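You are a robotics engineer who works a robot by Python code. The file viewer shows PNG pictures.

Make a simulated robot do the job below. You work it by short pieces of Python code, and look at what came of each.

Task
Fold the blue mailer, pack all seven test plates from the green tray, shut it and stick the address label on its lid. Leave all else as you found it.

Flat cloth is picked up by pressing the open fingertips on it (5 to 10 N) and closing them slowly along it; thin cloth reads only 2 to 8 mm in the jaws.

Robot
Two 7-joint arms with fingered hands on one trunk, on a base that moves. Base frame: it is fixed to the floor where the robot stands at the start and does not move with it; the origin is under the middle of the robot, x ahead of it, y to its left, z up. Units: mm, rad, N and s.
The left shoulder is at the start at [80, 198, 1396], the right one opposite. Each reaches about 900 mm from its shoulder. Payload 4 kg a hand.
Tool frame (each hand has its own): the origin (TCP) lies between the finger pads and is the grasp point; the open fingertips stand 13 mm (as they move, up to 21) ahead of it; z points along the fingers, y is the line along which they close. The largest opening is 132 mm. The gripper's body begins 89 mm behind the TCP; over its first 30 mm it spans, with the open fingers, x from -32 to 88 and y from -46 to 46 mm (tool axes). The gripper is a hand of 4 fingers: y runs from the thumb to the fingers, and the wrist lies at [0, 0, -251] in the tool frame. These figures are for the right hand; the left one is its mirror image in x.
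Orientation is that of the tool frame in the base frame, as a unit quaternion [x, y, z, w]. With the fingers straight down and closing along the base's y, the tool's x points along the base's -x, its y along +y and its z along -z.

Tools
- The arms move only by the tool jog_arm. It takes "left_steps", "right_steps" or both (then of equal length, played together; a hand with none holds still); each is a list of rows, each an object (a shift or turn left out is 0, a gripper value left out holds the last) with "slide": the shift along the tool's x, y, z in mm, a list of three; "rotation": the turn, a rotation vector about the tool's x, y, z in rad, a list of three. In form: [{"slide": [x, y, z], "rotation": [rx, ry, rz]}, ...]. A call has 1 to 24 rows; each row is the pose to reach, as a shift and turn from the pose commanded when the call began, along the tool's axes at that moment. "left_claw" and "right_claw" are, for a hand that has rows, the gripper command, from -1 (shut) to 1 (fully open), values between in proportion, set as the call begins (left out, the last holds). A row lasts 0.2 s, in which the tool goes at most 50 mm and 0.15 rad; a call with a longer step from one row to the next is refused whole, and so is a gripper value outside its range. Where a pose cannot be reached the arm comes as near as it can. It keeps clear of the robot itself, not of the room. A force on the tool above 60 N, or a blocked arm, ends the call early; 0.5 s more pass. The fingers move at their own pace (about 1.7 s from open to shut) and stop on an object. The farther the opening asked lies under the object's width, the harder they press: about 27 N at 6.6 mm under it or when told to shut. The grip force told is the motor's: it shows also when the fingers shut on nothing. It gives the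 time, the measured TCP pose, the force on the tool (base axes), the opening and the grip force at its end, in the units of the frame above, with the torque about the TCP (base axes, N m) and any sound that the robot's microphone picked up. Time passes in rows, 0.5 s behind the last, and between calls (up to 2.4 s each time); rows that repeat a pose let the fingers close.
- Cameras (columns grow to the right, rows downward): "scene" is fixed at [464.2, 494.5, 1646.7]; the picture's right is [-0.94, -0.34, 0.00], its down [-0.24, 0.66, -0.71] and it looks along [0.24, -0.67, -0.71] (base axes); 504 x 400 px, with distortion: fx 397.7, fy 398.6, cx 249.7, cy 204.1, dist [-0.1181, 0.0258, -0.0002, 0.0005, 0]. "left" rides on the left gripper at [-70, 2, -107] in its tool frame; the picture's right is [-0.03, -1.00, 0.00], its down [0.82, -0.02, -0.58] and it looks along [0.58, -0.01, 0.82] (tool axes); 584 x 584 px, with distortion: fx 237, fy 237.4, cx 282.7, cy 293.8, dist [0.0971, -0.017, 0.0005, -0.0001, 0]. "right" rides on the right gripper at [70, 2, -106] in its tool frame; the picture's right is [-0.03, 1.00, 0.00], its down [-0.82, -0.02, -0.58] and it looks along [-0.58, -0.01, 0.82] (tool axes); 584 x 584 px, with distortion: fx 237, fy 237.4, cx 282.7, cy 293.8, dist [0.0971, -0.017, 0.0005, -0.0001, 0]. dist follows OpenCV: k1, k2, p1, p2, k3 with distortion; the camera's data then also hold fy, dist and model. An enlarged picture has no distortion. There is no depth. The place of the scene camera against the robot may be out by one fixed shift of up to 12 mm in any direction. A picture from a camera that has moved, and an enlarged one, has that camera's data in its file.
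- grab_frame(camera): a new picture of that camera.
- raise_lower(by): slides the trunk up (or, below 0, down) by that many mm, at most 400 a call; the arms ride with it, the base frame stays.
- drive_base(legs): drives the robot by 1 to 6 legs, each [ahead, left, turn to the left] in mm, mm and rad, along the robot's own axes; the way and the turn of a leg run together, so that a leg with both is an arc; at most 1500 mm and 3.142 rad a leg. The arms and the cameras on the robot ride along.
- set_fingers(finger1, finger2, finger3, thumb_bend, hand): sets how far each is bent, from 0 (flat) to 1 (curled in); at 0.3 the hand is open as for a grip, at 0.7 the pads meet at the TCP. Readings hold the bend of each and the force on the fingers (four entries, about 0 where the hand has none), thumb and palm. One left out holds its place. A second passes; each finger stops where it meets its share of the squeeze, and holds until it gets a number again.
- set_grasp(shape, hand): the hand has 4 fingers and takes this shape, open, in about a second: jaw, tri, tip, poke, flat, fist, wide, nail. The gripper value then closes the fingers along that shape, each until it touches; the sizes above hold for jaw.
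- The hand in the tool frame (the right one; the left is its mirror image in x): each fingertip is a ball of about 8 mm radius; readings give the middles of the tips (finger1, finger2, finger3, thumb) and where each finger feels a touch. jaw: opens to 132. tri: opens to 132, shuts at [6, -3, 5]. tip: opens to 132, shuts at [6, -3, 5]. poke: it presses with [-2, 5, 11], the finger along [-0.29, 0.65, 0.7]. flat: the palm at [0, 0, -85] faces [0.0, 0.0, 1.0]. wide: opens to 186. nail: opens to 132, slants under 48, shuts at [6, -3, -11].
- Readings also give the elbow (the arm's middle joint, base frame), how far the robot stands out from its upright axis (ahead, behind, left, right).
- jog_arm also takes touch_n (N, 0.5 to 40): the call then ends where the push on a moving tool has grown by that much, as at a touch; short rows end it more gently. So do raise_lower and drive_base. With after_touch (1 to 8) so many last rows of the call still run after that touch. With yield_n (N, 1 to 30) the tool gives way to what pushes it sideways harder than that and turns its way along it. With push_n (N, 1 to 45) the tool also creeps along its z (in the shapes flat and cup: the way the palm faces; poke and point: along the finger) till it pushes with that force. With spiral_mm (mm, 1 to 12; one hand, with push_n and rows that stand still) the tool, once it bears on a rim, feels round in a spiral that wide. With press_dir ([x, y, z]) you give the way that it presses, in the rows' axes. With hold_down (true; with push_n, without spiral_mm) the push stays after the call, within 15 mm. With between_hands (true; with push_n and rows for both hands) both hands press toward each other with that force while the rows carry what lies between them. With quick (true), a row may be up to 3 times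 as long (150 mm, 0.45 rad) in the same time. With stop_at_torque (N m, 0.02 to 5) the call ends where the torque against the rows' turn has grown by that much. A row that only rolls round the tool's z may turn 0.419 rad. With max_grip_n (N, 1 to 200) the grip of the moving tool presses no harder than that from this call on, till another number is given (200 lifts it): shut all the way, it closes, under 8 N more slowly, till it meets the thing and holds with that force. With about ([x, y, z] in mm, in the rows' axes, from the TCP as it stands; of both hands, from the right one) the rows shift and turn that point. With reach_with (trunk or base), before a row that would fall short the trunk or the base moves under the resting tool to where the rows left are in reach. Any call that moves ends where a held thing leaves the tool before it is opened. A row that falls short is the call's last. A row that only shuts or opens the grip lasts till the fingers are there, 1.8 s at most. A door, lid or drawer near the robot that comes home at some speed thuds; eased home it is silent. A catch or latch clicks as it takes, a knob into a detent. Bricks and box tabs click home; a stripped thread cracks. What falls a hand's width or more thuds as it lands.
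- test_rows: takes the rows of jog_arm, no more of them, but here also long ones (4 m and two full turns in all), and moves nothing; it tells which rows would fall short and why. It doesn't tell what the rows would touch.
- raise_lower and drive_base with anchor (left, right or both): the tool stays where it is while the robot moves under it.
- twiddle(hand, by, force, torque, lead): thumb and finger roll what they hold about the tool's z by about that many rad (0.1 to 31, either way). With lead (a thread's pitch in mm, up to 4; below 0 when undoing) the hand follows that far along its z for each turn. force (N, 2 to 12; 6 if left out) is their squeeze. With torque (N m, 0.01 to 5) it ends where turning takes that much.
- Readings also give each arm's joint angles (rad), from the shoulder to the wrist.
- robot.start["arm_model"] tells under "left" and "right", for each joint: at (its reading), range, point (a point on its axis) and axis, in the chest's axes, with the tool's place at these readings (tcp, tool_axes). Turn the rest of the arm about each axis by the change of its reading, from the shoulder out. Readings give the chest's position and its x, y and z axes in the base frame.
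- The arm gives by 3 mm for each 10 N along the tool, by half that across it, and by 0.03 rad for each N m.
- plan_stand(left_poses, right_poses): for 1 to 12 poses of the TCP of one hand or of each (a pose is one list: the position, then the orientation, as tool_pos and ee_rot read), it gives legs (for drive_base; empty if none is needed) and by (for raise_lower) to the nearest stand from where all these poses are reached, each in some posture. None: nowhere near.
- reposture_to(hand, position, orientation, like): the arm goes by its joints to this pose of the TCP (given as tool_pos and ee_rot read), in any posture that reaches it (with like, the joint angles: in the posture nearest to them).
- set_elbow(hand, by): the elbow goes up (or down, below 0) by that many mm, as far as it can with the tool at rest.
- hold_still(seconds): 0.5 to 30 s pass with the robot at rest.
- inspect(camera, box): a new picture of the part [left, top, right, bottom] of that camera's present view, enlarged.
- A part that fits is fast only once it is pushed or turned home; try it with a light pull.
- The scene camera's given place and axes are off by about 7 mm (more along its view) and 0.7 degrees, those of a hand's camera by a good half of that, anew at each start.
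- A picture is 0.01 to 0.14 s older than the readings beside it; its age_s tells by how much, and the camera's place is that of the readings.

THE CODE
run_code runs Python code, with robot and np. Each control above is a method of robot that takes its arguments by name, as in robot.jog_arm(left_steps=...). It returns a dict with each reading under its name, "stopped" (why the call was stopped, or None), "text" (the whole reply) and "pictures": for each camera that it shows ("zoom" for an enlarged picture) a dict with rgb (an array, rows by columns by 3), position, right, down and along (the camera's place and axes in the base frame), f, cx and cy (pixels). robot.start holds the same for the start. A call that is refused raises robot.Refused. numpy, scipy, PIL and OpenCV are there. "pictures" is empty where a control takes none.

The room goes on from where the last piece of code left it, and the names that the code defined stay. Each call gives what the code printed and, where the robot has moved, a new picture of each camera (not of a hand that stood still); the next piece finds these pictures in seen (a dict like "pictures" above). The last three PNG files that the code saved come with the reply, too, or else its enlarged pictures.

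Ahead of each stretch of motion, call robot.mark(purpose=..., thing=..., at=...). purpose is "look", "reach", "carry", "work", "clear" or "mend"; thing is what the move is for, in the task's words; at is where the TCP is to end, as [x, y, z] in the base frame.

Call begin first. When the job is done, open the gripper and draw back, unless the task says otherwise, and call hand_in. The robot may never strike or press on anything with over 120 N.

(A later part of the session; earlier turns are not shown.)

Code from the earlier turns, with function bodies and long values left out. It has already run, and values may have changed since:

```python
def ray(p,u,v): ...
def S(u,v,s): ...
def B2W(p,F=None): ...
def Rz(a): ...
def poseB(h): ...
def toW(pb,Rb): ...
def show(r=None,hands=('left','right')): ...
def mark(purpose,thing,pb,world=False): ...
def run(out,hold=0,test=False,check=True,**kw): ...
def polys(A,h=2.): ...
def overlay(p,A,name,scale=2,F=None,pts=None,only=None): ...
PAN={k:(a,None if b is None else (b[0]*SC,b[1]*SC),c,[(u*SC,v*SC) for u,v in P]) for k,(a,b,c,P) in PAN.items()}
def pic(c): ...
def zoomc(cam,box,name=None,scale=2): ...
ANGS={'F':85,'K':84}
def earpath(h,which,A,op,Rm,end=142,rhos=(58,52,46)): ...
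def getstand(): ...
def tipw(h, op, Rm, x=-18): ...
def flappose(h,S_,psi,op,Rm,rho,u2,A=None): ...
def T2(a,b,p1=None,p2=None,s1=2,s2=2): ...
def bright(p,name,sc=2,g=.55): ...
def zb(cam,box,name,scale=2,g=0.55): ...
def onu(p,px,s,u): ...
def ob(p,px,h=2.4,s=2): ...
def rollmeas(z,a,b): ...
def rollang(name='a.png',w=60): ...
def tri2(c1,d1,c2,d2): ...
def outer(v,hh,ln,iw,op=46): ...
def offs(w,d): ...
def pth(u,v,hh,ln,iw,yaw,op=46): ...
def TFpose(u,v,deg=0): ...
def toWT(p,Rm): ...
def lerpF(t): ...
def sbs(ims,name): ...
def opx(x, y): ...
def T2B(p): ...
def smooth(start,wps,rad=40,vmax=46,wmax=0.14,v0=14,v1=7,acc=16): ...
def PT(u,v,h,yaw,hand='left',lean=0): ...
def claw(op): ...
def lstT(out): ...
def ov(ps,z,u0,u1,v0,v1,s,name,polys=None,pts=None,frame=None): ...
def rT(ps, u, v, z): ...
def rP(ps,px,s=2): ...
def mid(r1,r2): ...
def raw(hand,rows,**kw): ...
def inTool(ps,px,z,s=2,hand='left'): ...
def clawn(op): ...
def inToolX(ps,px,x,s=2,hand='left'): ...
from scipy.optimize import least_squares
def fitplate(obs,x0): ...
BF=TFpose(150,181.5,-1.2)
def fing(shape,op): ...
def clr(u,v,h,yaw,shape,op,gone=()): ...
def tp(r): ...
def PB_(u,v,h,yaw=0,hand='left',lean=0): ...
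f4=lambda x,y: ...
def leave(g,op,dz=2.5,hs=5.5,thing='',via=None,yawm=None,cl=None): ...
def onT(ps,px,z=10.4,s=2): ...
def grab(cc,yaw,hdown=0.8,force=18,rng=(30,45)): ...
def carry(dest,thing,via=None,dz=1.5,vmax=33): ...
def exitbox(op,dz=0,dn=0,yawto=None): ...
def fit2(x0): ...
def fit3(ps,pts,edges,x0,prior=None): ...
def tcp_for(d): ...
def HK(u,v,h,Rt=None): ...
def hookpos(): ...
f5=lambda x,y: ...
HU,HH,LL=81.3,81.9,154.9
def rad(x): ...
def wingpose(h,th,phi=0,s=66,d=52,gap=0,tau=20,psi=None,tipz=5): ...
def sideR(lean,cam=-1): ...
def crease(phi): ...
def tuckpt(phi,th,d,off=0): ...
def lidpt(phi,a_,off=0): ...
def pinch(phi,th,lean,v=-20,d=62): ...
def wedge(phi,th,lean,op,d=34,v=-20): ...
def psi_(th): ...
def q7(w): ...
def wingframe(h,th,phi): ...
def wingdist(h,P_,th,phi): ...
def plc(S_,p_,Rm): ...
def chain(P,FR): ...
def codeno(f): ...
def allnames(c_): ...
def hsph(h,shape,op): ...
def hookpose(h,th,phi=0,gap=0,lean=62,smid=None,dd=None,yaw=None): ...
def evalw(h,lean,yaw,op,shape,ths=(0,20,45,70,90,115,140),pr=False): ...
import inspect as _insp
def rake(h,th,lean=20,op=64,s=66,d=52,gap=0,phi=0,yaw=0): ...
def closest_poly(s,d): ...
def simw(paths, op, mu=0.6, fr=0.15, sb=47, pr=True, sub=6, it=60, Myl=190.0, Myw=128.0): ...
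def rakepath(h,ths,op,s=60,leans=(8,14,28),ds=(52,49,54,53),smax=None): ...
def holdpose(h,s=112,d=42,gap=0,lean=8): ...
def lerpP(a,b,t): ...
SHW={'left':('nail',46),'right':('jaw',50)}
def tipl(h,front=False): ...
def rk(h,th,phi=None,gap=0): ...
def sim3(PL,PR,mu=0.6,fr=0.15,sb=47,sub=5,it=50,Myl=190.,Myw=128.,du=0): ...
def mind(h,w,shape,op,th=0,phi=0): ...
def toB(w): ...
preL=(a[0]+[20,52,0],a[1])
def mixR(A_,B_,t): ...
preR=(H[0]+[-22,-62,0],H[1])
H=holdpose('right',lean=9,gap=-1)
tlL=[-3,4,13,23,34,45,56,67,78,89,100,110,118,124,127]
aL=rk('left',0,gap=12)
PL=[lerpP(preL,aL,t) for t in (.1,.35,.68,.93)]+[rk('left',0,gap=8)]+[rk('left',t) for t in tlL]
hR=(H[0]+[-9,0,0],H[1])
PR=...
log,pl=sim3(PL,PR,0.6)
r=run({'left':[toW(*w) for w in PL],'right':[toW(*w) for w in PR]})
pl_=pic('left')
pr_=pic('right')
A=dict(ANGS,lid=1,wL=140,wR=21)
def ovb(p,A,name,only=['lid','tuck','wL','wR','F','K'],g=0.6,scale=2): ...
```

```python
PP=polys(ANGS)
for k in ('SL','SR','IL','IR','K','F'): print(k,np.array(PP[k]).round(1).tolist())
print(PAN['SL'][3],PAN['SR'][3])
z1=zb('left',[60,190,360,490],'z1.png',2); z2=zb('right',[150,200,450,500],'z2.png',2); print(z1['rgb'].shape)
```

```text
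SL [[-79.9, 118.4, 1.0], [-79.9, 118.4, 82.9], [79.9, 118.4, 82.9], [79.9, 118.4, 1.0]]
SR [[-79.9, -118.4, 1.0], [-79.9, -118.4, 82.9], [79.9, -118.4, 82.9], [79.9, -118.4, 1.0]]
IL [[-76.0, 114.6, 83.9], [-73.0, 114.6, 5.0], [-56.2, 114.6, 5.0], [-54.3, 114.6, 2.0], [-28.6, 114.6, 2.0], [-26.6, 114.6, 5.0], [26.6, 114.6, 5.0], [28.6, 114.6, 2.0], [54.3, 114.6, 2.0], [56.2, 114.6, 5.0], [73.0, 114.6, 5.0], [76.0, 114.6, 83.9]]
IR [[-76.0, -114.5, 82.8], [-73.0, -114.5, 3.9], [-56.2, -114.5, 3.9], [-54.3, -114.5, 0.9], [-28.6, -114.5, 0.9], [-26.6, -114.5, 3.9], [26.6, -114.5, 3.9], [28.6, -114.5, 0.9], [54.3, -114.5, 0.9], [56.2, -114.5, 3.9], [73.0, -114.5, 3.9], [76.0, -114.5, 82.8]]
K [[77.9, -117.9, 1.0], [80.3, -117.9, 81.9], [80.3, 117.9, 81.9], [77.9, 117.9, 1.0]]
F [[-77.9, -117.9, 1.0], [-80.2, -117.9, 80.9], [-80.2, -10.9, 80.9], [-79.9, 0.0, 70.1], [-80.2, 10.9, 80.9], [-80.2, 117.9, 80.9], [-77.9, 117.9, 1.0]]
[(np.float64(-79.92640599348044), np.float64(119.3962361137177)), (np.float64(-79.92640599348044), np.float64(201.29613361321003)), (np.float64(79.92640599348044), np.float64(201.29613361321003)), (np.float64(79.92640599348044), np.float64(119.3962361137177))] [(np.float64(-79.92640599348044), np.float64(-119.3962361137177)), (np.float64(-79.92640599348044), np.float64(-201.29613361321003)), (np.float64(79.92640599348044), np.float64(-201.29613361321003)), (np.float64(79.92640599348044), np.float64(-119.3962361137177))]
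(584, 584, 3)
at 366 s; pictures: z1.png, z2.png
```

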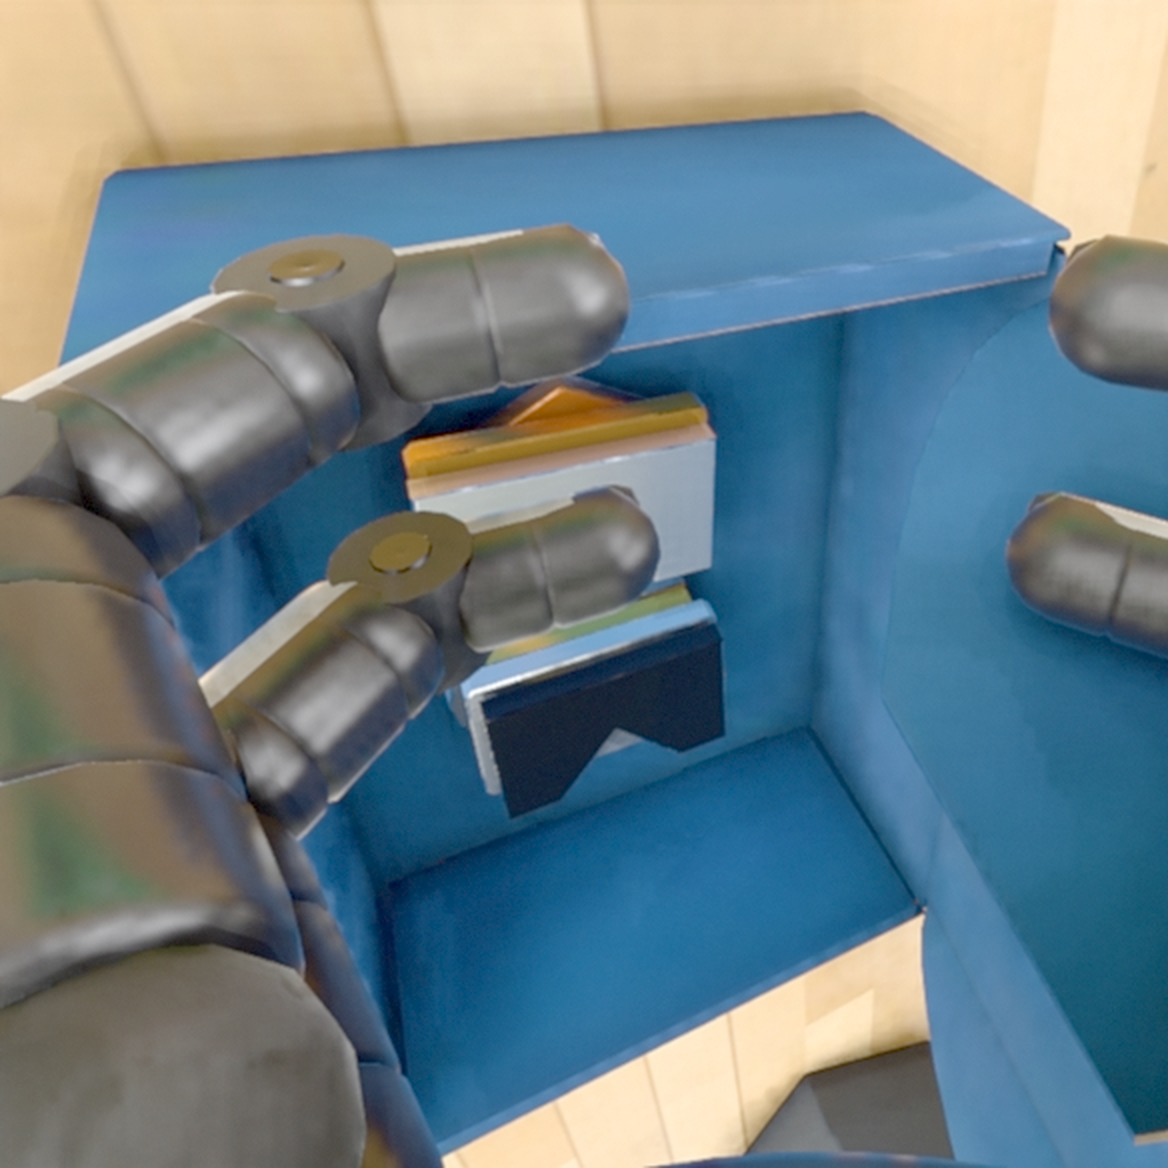

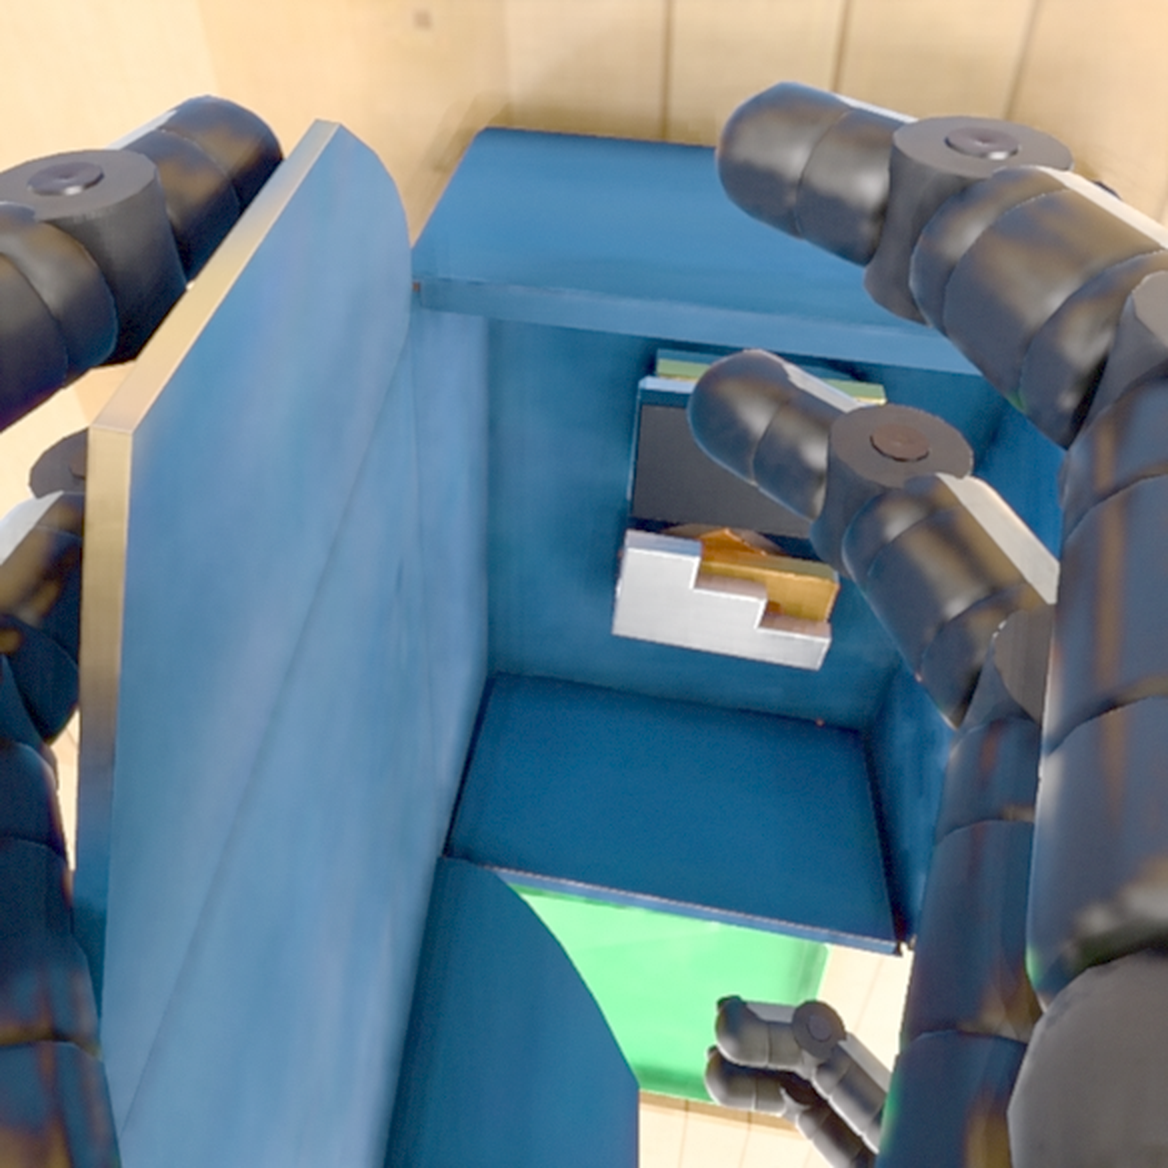

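```python
def wpt(h,phi,th,s,d):
    o,es,t,n=wingframe(h,th,phi); return o+s*es+d*t
def fitbox(obs,x0,F0=None,free=(0,1,2,3,4,5,6),pr=True):
    """obs: (pic,(px,py),scale,spec); spec = xyz | ('wL'/'wR',s,d) | ('lid',s,v) | ('tuck',d,v); x=(du,dv,dyaw deg,phi,thL,thR,thT)"""
    F0=F0 or BF; x0=np.array(x0,float); free=list(free)
    def frame(x): return (F0[0]+(Rz(F0[1])@np.array([x[0],x[1],0]))[:len(F0[0])],F0[1]+np.radians(x[2]))
    def P3(sp,x):
        if sp[0]=='wL': return wpt('left',x[3],x[4],*sp[1:])
        if sp[0]=='wR': return wpt('right',x[3],x[5],*sp[1:])
        if sp[0]=='lid': return np.array([HU-sp[1]*np.sin(rad(x[3])),sp[2],HH+sp[1]*np.cos(rad(x[3]))])
        if sp[0]=='tuck': q=tuckpt(x[3],x[6],sp[1]); return np.array([q[0],sp[2],q[1]])
        return np.array(sp,float)
    def rs(y):
        x=x0.copy(); x[free]=y; f=frame(x); o=[]
        for p,px,s,sp in obs:
            c,d=ray(p,*S(*px,s)); o.append(np.cross(B2W(P3(sp,x),f)-c,d))
        return np.r_[np.concatenate(o),1e-3*(y-x0[free])]
    s=least_squares(rs,x0[free]); x=x0.copy(); x[free]=s.x
    if pr: print('du,dv,yaw,phi,thL,thR,thT',x.round(1),'res',np.linalg.norm(s.fun[:3*len(obs)].reshape(-1,3),axis=1).round(1))
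    return x,frame(x)
print(BF)
obs=[(z1,(110,172),2,(-79.9,119.5,1)),(z1,(868,111),2,(79.9,119.5,1)),(z1,(1071,235),2,(79.9,119.5,83.5)),(z1,(812,728),2,(76,-113.5,2)),(z1,(386,884),2,(-76,-113.5,2)),(z1,(922,908),2,(79,-116,84)),
     (z2,(486,127),2,(79.9,-119.5,1)),(z2,(495,673),2,(76,113.5,2)),(z2,(862,730),2,(-76,113.5,2)),(z2,(903,948),2,(-79,116,84)),
     (z2,(327,122),2,('wR',66.1,71)),(z2,(110,428),2,('wR',122.4,71)),(z2,(638,1085),2,('wL',66.1,71)),(z1,(882,695),2,('wL',66.1,71)),(z1,(1135,1140),2,('wL',122.4,71))]
x_,F_=fitbox(obs,[0,-20,0,0,130,20,4],free=range(6))
```

```text
(array([744.58376522, 109.74221584]), np.float64(-0.4162340610446832))
du,dv,yaw,phi,thL,thR,thT [ -3.1 -23.1  -2.7   4.1 105.3   8.1   4. ] res [1.6 1.2 1.4 4.1 2.6 0.8 2.1 2.2 2.  0.7 1.1 1.  3.2 1.8 1.1]
at 366 s; pictures: none, as the robot has not moved
```

```python
def sim6(PL,PR,mu=0.6,Fm=4.0,cr=75.,fr=0.15,sb=47,sub=4,it=60,Myl=190.,Myw=135.,st0=None):
    SP={h:np.vstack([v for k,v in hsph(h,*SHW[h]).items()]) for h in ('left','right')}
    ang=np.zeros(3); pl=np.zeros(3); fs=np.zeros(3); bx=np.zeros(3); ba=np.zeros(3); anch={}
    if st0 is not None: ang,pl,fs,bx,ba=[np.array(v,float) for v in st0[:5]]; anch=dict(st0[5])
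    My=np.array([Myl,Myw,Myw]); k=My*(1-fr)/sb; Mf=My*fr; kf=Mf/1.0; log=[]; kc=1.5; kb=6.0
    def dn(path):
        o=[]
        for a_,b_ in zip(path[:-1],path[1:]):
            for t in np.linspace(0,1,sub,endpoint=False): o.append((a_[0]*(1-t)+b_[0]*t,a_[1]*(1-t)+b_[1]*t))
        return o+[path[-1]]
    DL,DR=dn(PL),dn(PR)
    for j in range(len(DL)):
        X0={'left':SP['left'][:,:3]@DL[j][1].T+DL[j][0],'right':SP['right'][:,:3]@DR[j][1].T+DR[j][0]}; a0=ang.copy()
        for _ in range(it):
            Rb=Rz(bx[2]/cr); X={h:(v-[bx[0],bx[1],0])@Rb for h,v in X0.items()}
            M=np.zeros(6); K=np.zeros((6,6)); na={}; cs={}; Fh={}
            for w,h in ((1,'left'),(2,'right')):
                o,es,t,n=wingframe(h,ang[w],ang[0]); Y=X[h]-o; s=Y@es; d=Y@t; near=np.nonzero(np.abs(Y@n)<SP[h][:,3]+1.3)[0]
                if not len(near): continue
                c=closest_poly(s[near],d[near]); C=o+c[:,:1]*es+c[:,1:]*t; D_=C-X[h][near]; dist=np.linalg.norm(D_,axis=1); pen=SP[h][near,3]+1.2-dist
                for m in np.nonzero(pen>0)[0]:
                    i=near[m]; nn=D_[m]/dist[m]; N=kc*pen[m]; cur=np.array([s[i],d[i]]); sl=cur-anch.get((h,i),cur)
                    f=kc*(sl[0]*es+sl[1]*t); f-=nn*(f@nn); fn=np.linalg.norm(f)
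                    if fn>mu*N: sl=sl*mu*N/fn; f=f*mu*N/fn
                    na[(h,i)]=cur-sl; F=N*nn+f; J=np.zeros((6,3)); J[0]=np.cross([0,-1.,0],C[m]-o)*np.pi/180; J[w]=n*c[m,1]*np.pi/180
                    J[3]=[1,0,0]; J[4]=[0,1,0]; J[5]=np.array([-C[m,1],C[m,0],0])/cr
                    M+=J@F; K+=kc*(J@J.T); cs[h[0]]=c[m].round().astype(int).tolist(); Fh[h[0]]=Fh.get(h[0],0)-F
            el=np.clip(k*(ang-pl),-(My-Mf),My-Mf); f_=np.clip(fs+kf*(ang-a0),-Mf,Mf)
            fb=kb*(bx-ba); nb=np.linalg.norm(fb)
            if nb>Fm: fb*=Fm/nb
            M[:3]-=(el+f_)*np.pi/180; M[3:]-=fb; K+=np.diag(np.r_[(k+kf*0.3)*np.pi/180,[kb*.6]*3]); st=np.clip(np.linalg.solve(K,M),-.5,.5); ang=ang+st[:3]*.8; bx=bx+st[3:]*.8
            if np.abs(st).max()<1e-3: break
        anch=na; fs=f_; pl=ang-el/k; ba=bx-fb/kb
        if j%sub==0: log.append((ang.round().astype(int).tolist(),[round(bx[0]),round(bx[1]),round(np.degrees(bx[2]/cr),1)],cs,{h:v.round(1).tolist() for h,v in Fh.items()}))
    return log,(ang,pl,fs,bx,ba,anch)
PL1,PR1=PL,PR; SS={}
for Fm in (2.5,3.2,4.0):
  for mu in (0.5,0.8):
    log,st=sim6(PL1,PR1,mu,Fm); SS[(Fm,mu)]=st; print(Fm,mu,log[-1],'mid',log[12][:2])
```

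```text
2.5 0.5 ([22, 8, 15], [-7, -12, np.float64(10.0)], {'r': [78, 56]}, {'r': [1.0, -0.7, 0.0]}) mid ([12, 26, 0], [-5, -10, np.float64(9.3)])
2.5 0.8 ([9, 41, 0], [-12, -67, np.float64(0.0)], {'l': [132, 44], 'r': [70, 26]}, {'l': [0.2, 2.5, 0.3], 'r': [0.4, -0.3, 0.1]}) mid ([7, 43, 0], [-2, -16, np.float64(4.0)])
3.2 0.5 ([5, 90, -2], [-6, -34, np.float64(-5.1)], {'l': [130, 48], 'r': [70, 16]}, {'l': [0.1, 2.8, -0.9], 'r': [0.9, -0.4, 0.1]}) mid ([4, 63, -3], [0, -2, np.float64(0.7)])
3.2 0.8 ([4, 93, 0], [-6, -32, np.float64(-5.2)], {'l': [130, 50], 'r': [70, 18]}, {'l': [0.1, 3.1, -2.1], 'r': [1.1, -0.9, 0.2]}) mid ([4, 64, -5], [0, -1, np.float64(-0.1)])
4.0 0.5 ([3, 112, 1], [-2, -16, np.float64(-6.5)], {'l': [122, 44], 'r': [70, 32]}, {'l': [-0.0, 3.3, -1.0], 'r': [0.7, -0.4, 0.1]}) mid ([4, 65, -5], [0, 0, np.float64(-0.2)])
4.0 0.8 ([3, 111, 3], [-3, -18, np.float64(-5.7)], {'l': [122, 42], 'r': [70, 32]}, {'l': [0.1, 3.7, -2.2], 'r': [0.8, -0.7, 0.1]}) mid ([4, 65, -6], [0, 0, np.float64(-0.3)])
at 366 s; pictures: none, as the robot has not moved
```

```python
BF0=BF; BF=F_
cL=poseB('left'); cR=poseB('right'); print(cL[0].round(1),cR[0].round(1), getstand())
def rk2(h,th,phi,lean,s,d,gap=0):
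    Rm=sideR(lean); o,es,t,n=wingframe(h,th,phi); return o+s*es+d*t-n*(9.2+gap)-Rm@tipl(h),Rm
def mkplan(endL=136,endR=141,phiE=-8,leanL=36,leanR=32,dE=58):
    tr=[9,14,22,32,43,54,65,76,87,97,106]
    PR=[cR,lerpP(cR,rk2('right',9,4,10,71,57,2),.35),lerpP(cR,rk2('right',9,4,10,71,57,2),.8)]
    PR+=[rk2('right',t,np.interp(t,[9,50,106],[4,6,1]),np.interp(t,[9,60,106],[10,14,25]),np.interp(t,[9,60,106],[71,68,62]),np.interp(t,[9,50,106],[58,57,55])) for t in tr]
    L0=rk2('left',99,3,32,68,57)
    PL=[cL]+[lerpP(cL,L0,t) for t in (.2,.5,.8,1)]+[L0]*9
    for f in (.22,.47,.7,.9,1):
        PL.append(rk2('left',99+(endL-99)*f,3+(phiE-3)*f,32+(leanL-32)*f,68-6*f,57+(dE-57)*f))
        PR.append(rk2('right',106+(endR-106)*f,1+(phiE-1)*f,25+(leanR-25)*f,62-2*f,55+(dE-55)*f))
    return PL,PR
st0=([4,105,8],[0,58,0],[20,20,20],[0,0,0],[0,0,0],{})
PL,PR=mkplan()
for Fm,mu in ((3.7,.5),(3.7,.8),(3.0,.65)):
    log,st=sim6(PL,PR,mu,Fm,st0=st0); print(Fm,mu,'pl',st[1].round())
    for l in log[::3]: print('   ',l)
```

```text
[  6.3 126.9 125. ] [  44.6 -158.9  150.9] (np.float64(-416.3813685344835), np.float64(-6.494920838531272), np.float64(0.06603638343232993))
3.7 0.5 pl [-0. 86. 92.]
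    ([4, 102, 7], [0, -1, np.float64(-1.6)], {'l': [127, 47], 'r': [70, 26]}, {'l': [-0.4, 2.1, -0.0], 'r': [1.0, -0.1, 0.1]})
    ([7, 102, 6], [0, -1, np.float64(-1.3)], {'l': [122, 43]}, {'l': [0.6, 2.4, -0.3]})
    ([8, 102, 25], [-1, -1, np.float64(-1.5)], {'l': [123, 45], 'r': [70, 52]}, {'l': [0.2, 2.3, -0.9], 'r': [1.1, -1.3, 0.3]})
    ([8, 102, 62], [0, -1, np.float64(-1.2)], {'l': [122, 45], 'r': [133, 42]}, {'l': [0.1, 2.5, 0.0], 'r': [0.2, -3.0, 0.2]})
    ([8, 103, 105], [0, -1, np.float64(-1.3)], {'l': [123, 44], 'r': [125, 39]}, {'l': [-0.1, 2.5, -0.5], 'r': [0.7, -3.8, 0.2]})
    ([0, 120, 129], [0, -1, np.float64(-1.2)], {'l': [92, 48], 'r': [94, 51]}, {'l': [-0.3, 3.2, 0.6], 'r': [-0.7, -2.9, 0.5]})
    ([-13, 133, 139], [0, -1, np.float64(-1.3)], {'l': [78, 58], 'r': [68, 64]}, {'l': [-0.7, 2.3, 0.9], 'r': [-0.9, -2.1, 0.9]})
3.7 0.8 pl [-0. 91. 96.]
    ([4, 102, 7], [0, -1, np.float64(-1.6)], {'l': [127, 47], 'r': [70, 26]}, {'l': [-0.4, 2.1, -0.0], 'r': [1.0, -0.1, 0.1]})
    ([8, 102, 6], [-1, -2, np.float64(-1.2)], {'l': [123, 42]}, {'l': [1.1, 2.7, -1.2]})
    ([9, 103, 24], [-1, -1, np.float64(-1.3)], {'l': [123, 42], 'r': [70, 52]}, {'l': [0.7, 2.8, -1.5], 'r': [0.9, -1.7, 0.2]})
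    ([8, 103, 61], [0, -1, np.float64(-1.0)], {'l': [123, 42], 'r': [75, 47]}, {'l': [0.7, 3.1, 0.1], 'r': [-0.6, -3.4, 0.0]})
    ([9, 103, 105], [-1, -1, np.float64(-1.2)], {'l': [123, 42], 'r': [126, 37]}, {'l': [0.4, 3.0, -1.3], 'r': [0.7, -4.0, -0.1]})
    ([5, 126, 136], [0, -1, np.float64(-1.2)], {'l': [102, 41], 'r': [98, 43]}, {'l': [-0.0, 4.3, 1.0], 'r': [-0.6, -4.0, 0.0]})
    ([-8, 138, 143], [0, -1, np.float64(-1.3)], {'l': [82, 52], 'r': [84, 59]}, {'l': [-0.6, 3.1, 1.2], 'r': [-0.7, -2.7, 1.0]})
3.0 0.65 pl [-0. 88. 95.]
    ([4, 100, 7], [-1, -2, np.float64(-1.9)], {'l': [127, 48], 'r': [70, 25]}, {'l': [-0.4, 2.0, -0.0], 'r': [0.7, -0.1, 0.0]})
    ([7, 101, 6], [-1, -2, np.float64(-1.6)], {'l': [122, 43]}, {'l': [0.8, 2.4, -0.7]})
    ([8, 101, 24], [-1, -2, np.float64(-1.7)], {'l': [123, 44], 'r': [70, 51]}, {'l': [0.5, 2.5, -1.2], 'r': [1.0, -1.5, 0.3]})
    ([8, 102, 62], [-1, -2, np.float64(-1.4)], {'l': [123, 44], 'r': [133, 40]}, {'l': [0.5, 2.7, 0.1], 'r': [-0.2, -3.3, 0.1]})
    ([8, 102, 107], [-1, -2, np.float64(-1.7)], {'l': [123, 44], 'r': [125, 37]}, {'l': [0.0, 2.7, -1.2], 'r': [1.1, -4.2, -0.1]})
    ([3, 122, 135], [0, -2, np.float64(-1.5)], {'l': [101, 44], 'r': [96, 46]}, {'l': [-0.1, 3.7, 0.8], 'r': [-0.8, -3.4, 0.4]})
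    ([-10, 135, 142], [0, -2, np.float64(-1.6)], {'l': [80, 54], 'r': [76, 62]}, {'l': [-0.6, 2.7, 1.1], 'r': [-0.8, -2.4, 0.9]})
at 366 s; pictures: none, as the robot has not moved
```

```python
PL,PR=mkplan(endL=138,endR=140)
mark('work','both wings of the mailer lid',PR[-1][0])
r=run({'left':[toW(*w) for w in PL[1:]],'right':[toW(*w) for w in PR[1:]]}); show(r)
pl_=pic('left'); pr_=pic('right'); A=dict(ANGS,lid=-9,wL=138,wR=141)
ovb(pl_,A,'ovl.png'); ovb(pr_,A,'ovr.png')
```

```text
stopped: None | t 370.4
  > left joints allow a turn about the tool's z of: [2.967, -3.142]
  > right joints allow a turn about the tool's z of: [3.142, -2.967]
left B [ 27.7  88.  123.9] z [ 0.59 -0.   -0.81] y [-0.81 -0.   -0.59] F [-1.2  2.3 -0.4] open 44.5 ff [0.0, 0.0, 2.2, 0.1, 0.0, 0.1] q [-0.5  -0.6   0.72  1.87  2.37  1.7  -0.11]
right B [ 13.4 -91.2 135.1] z [ 0.53  0.   -0.85] y [-0.85 -0.   -0.53] F [-2.1 -2.1  0.8] open 48.8 ff [0.0, 0.0, 2.1, 0.0, 0.0, 0.0] q [-0.41 -0.74  0.84  1.92  2.32  1.83 -0.15]
at 370 s; pictures: scene, right, left, ovl.png, ovr.png
```

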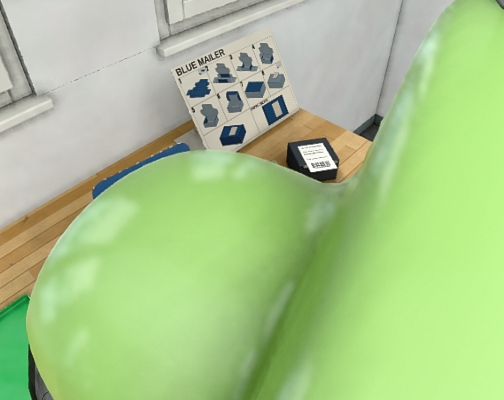

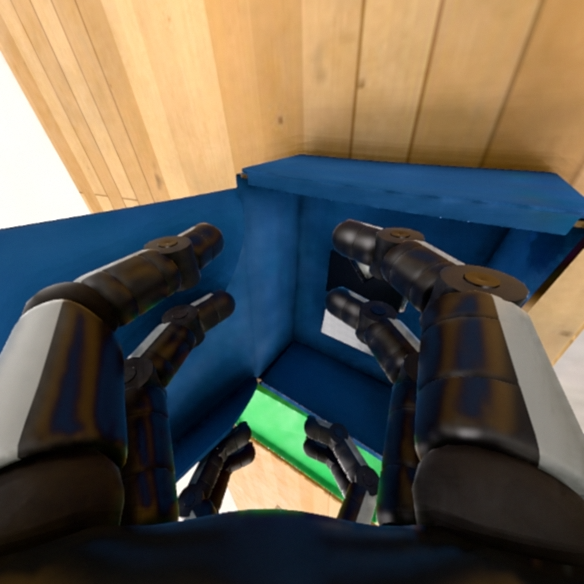

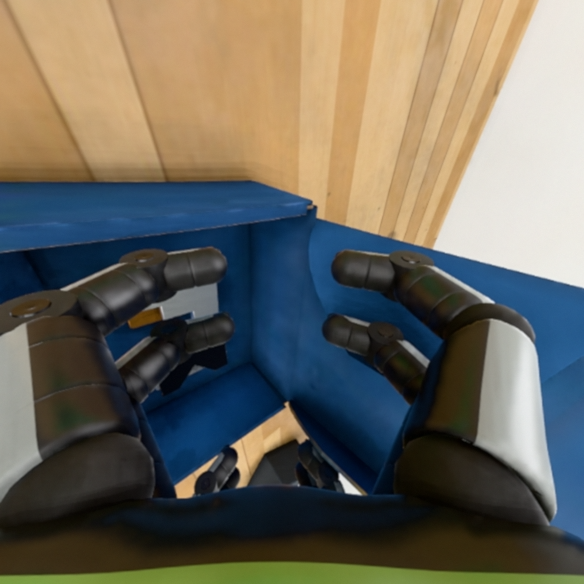

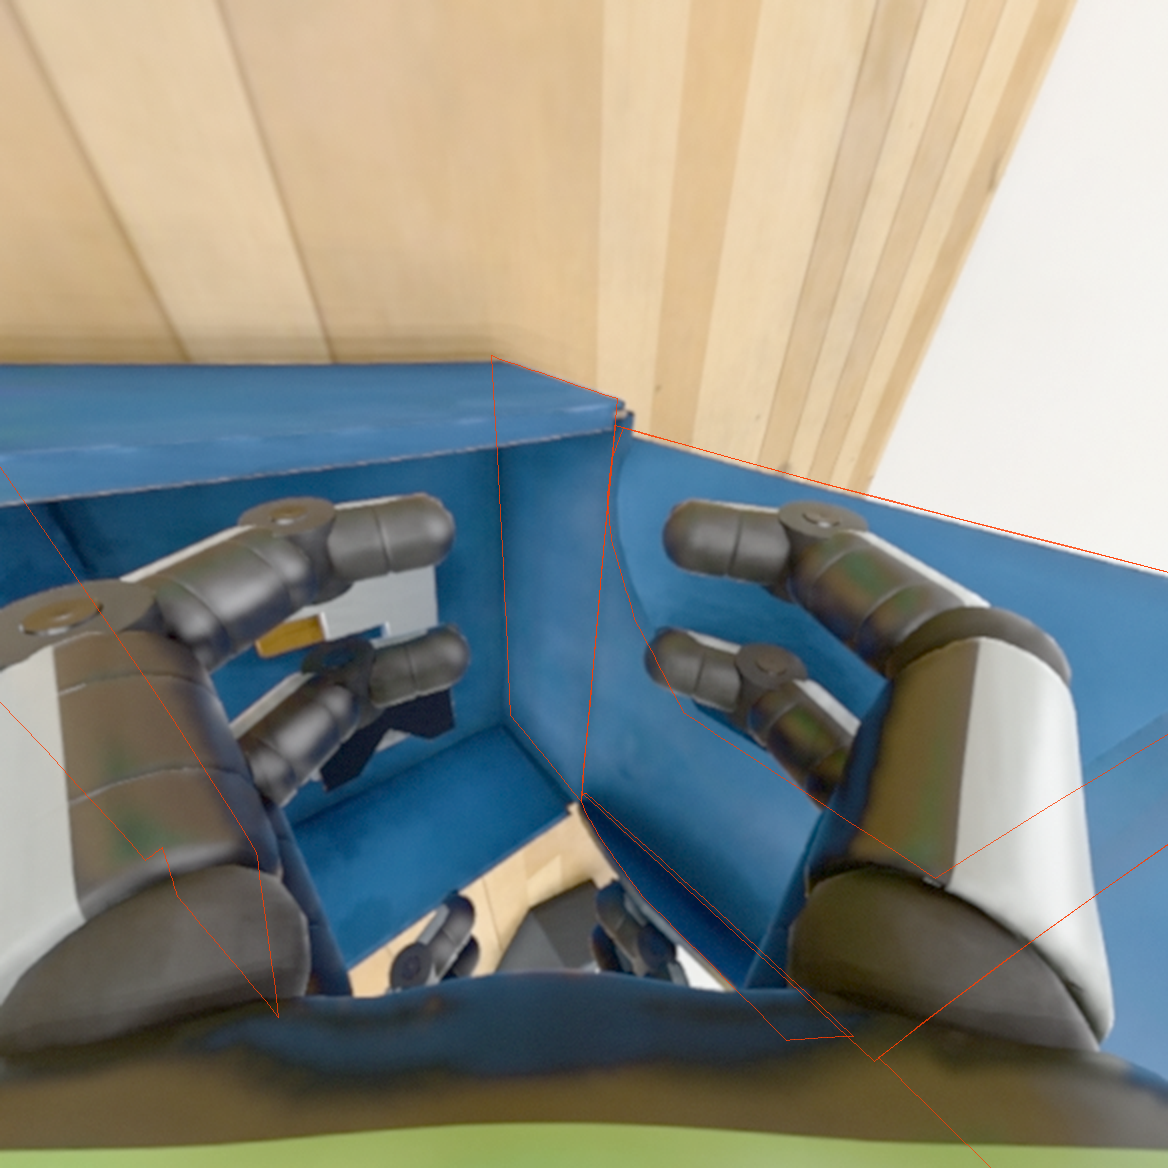

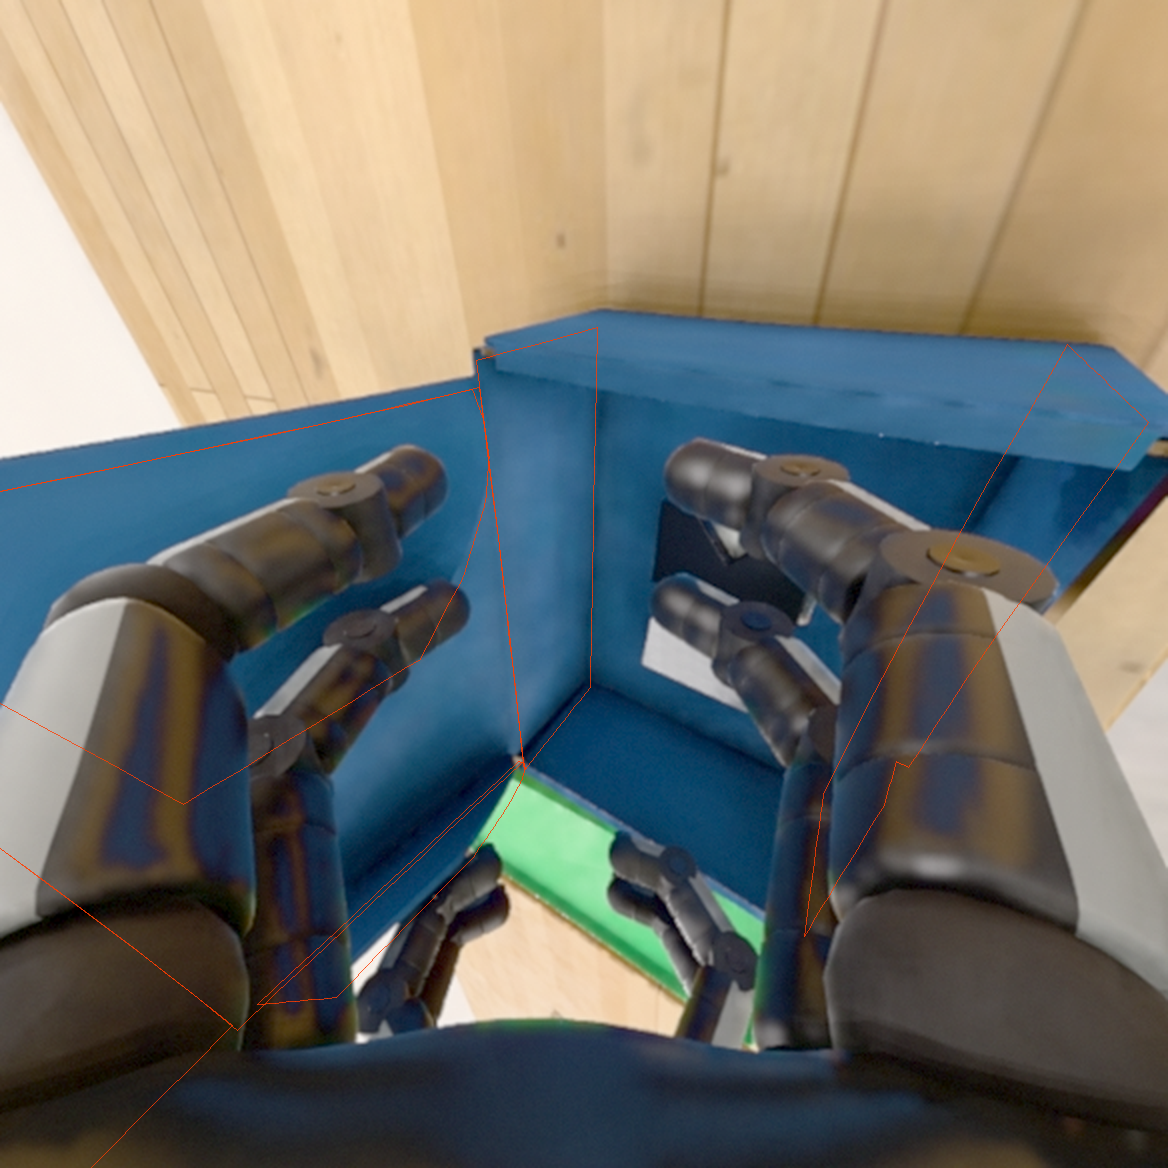

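```python
dv=np.array([0,-2.,0])
PL=[];PR=[]
for t,ph,le in ((133,-7,35),(120,-4,31),(104,-1,27),(88,0,23),(74,0,20),(66,0,19)):
    a=rk2('left',t,ph,le,np.interp(t,[66,138],[76,62]),58); PL.append((a[0]+dv,a[1]))
    a=rk2('right',t+1,ph,le-4,np.interp(t,[66,138],[72,60]),58); PR.append((a[0]+dv,a[1]))
mark('clear','both wings of the mailer lid',PR[-1][0])
r=run({'left':[toW(*w) for w in PL],'right':[toW(*w) for w in PR]}); show(r)
pl_=pic('left'); pr_=pic('right'); A=dict(ANGS,lid=-1,wL=92,wR=95)
ovb(pl_,A,'ovl.png'); ovb(pr_,A,'ovr.png')
```

```text
stopped: None | t 372.6
  > left joints allow a turn about the tool's z of: [2.443, -3.84]
  > right joints allow a turn about the tool's z of: [4.189, -2.443]
left B [  6.3 157.4 137.3] z [ 0.32  0.   -0.95] y [-0.95  0.   -0.32] F [ 0.  -0.4 -0.6] open 44.5 ff [0.1, 0.1, 0.0, 0.0, 0.0, 0.1] q [-0.21 -0.62  0.99  1.72  2.32  2.19 -0.65]
right B [  -1.7 -158.6  150.8] z [ 0.26 -0.   -0.97] y [-0.97 -0.   -0.26] F [-0.4 -0.7 -0.2] open 48.8 ff [0.1, 0.1, 0.1, 0.0, 0.0, 0.0] q [-0.09 -0.78  1.15  1.72  2.25  2.31 -0.71]
at 373 s; pictures: scene, right, left, ovl.png, ovr.png
```

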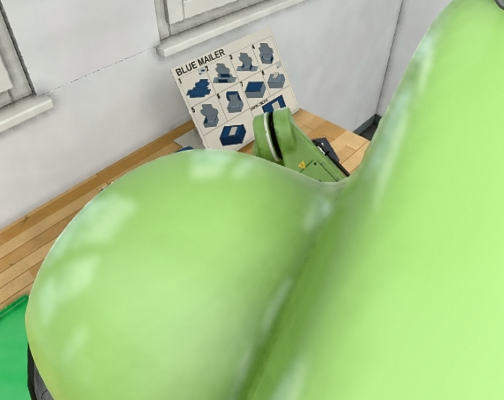

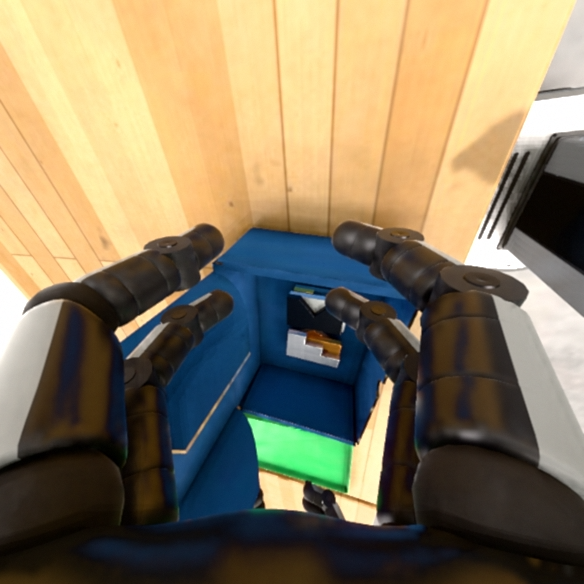

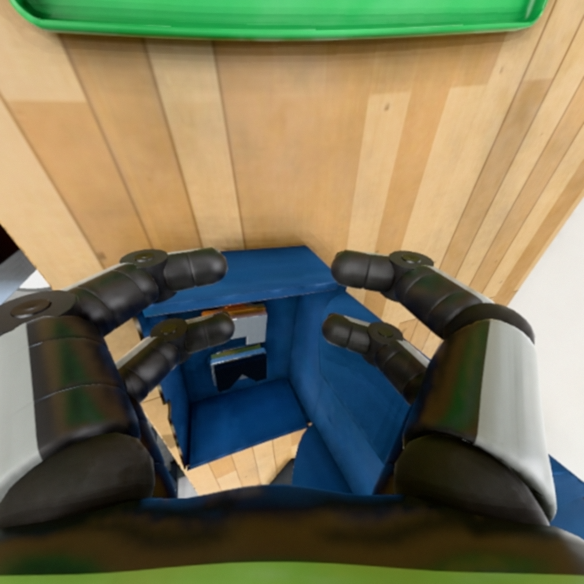

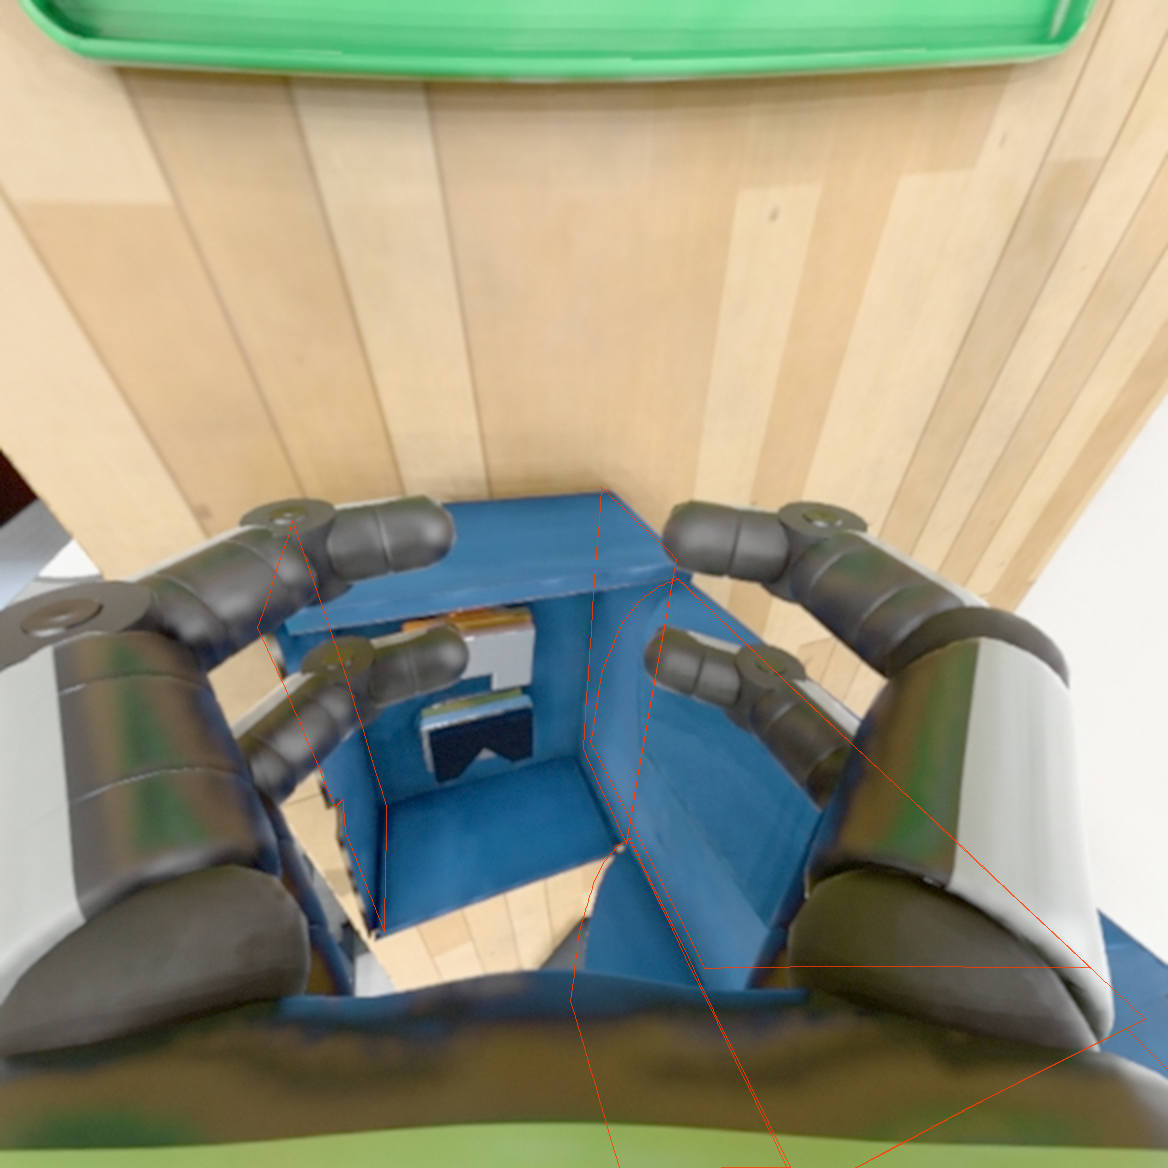

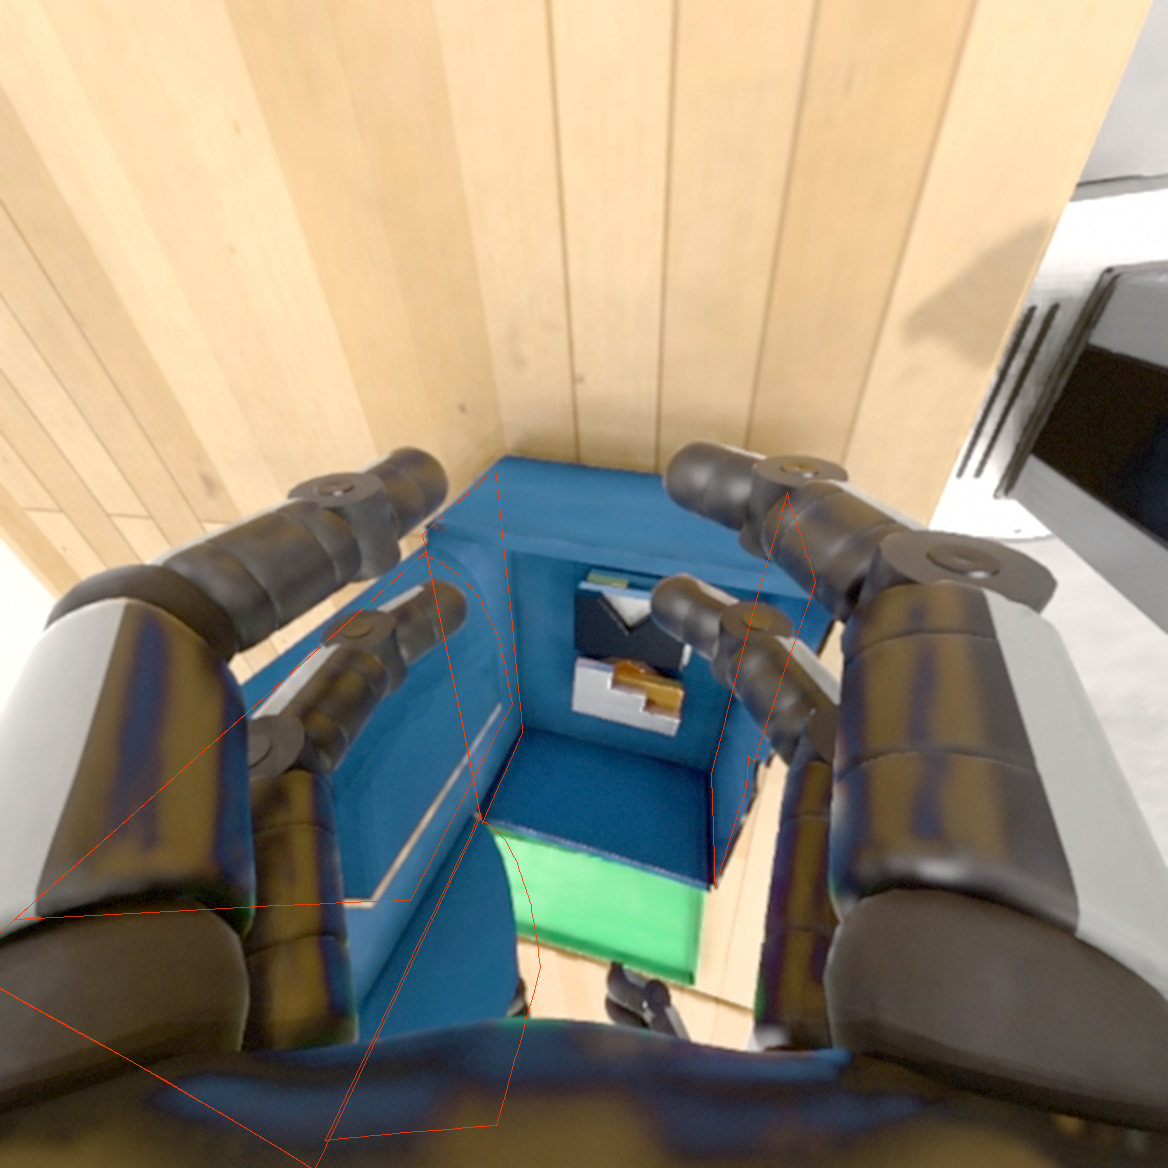

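```python
z1=zb('left',[130,220,430,520],'z1.png',2,0.6); z2=zb('right',[140,210,440,510],'z2.png',2,0.6)
```

```text
at 373 s; pictures: z1.png, z2.png
```

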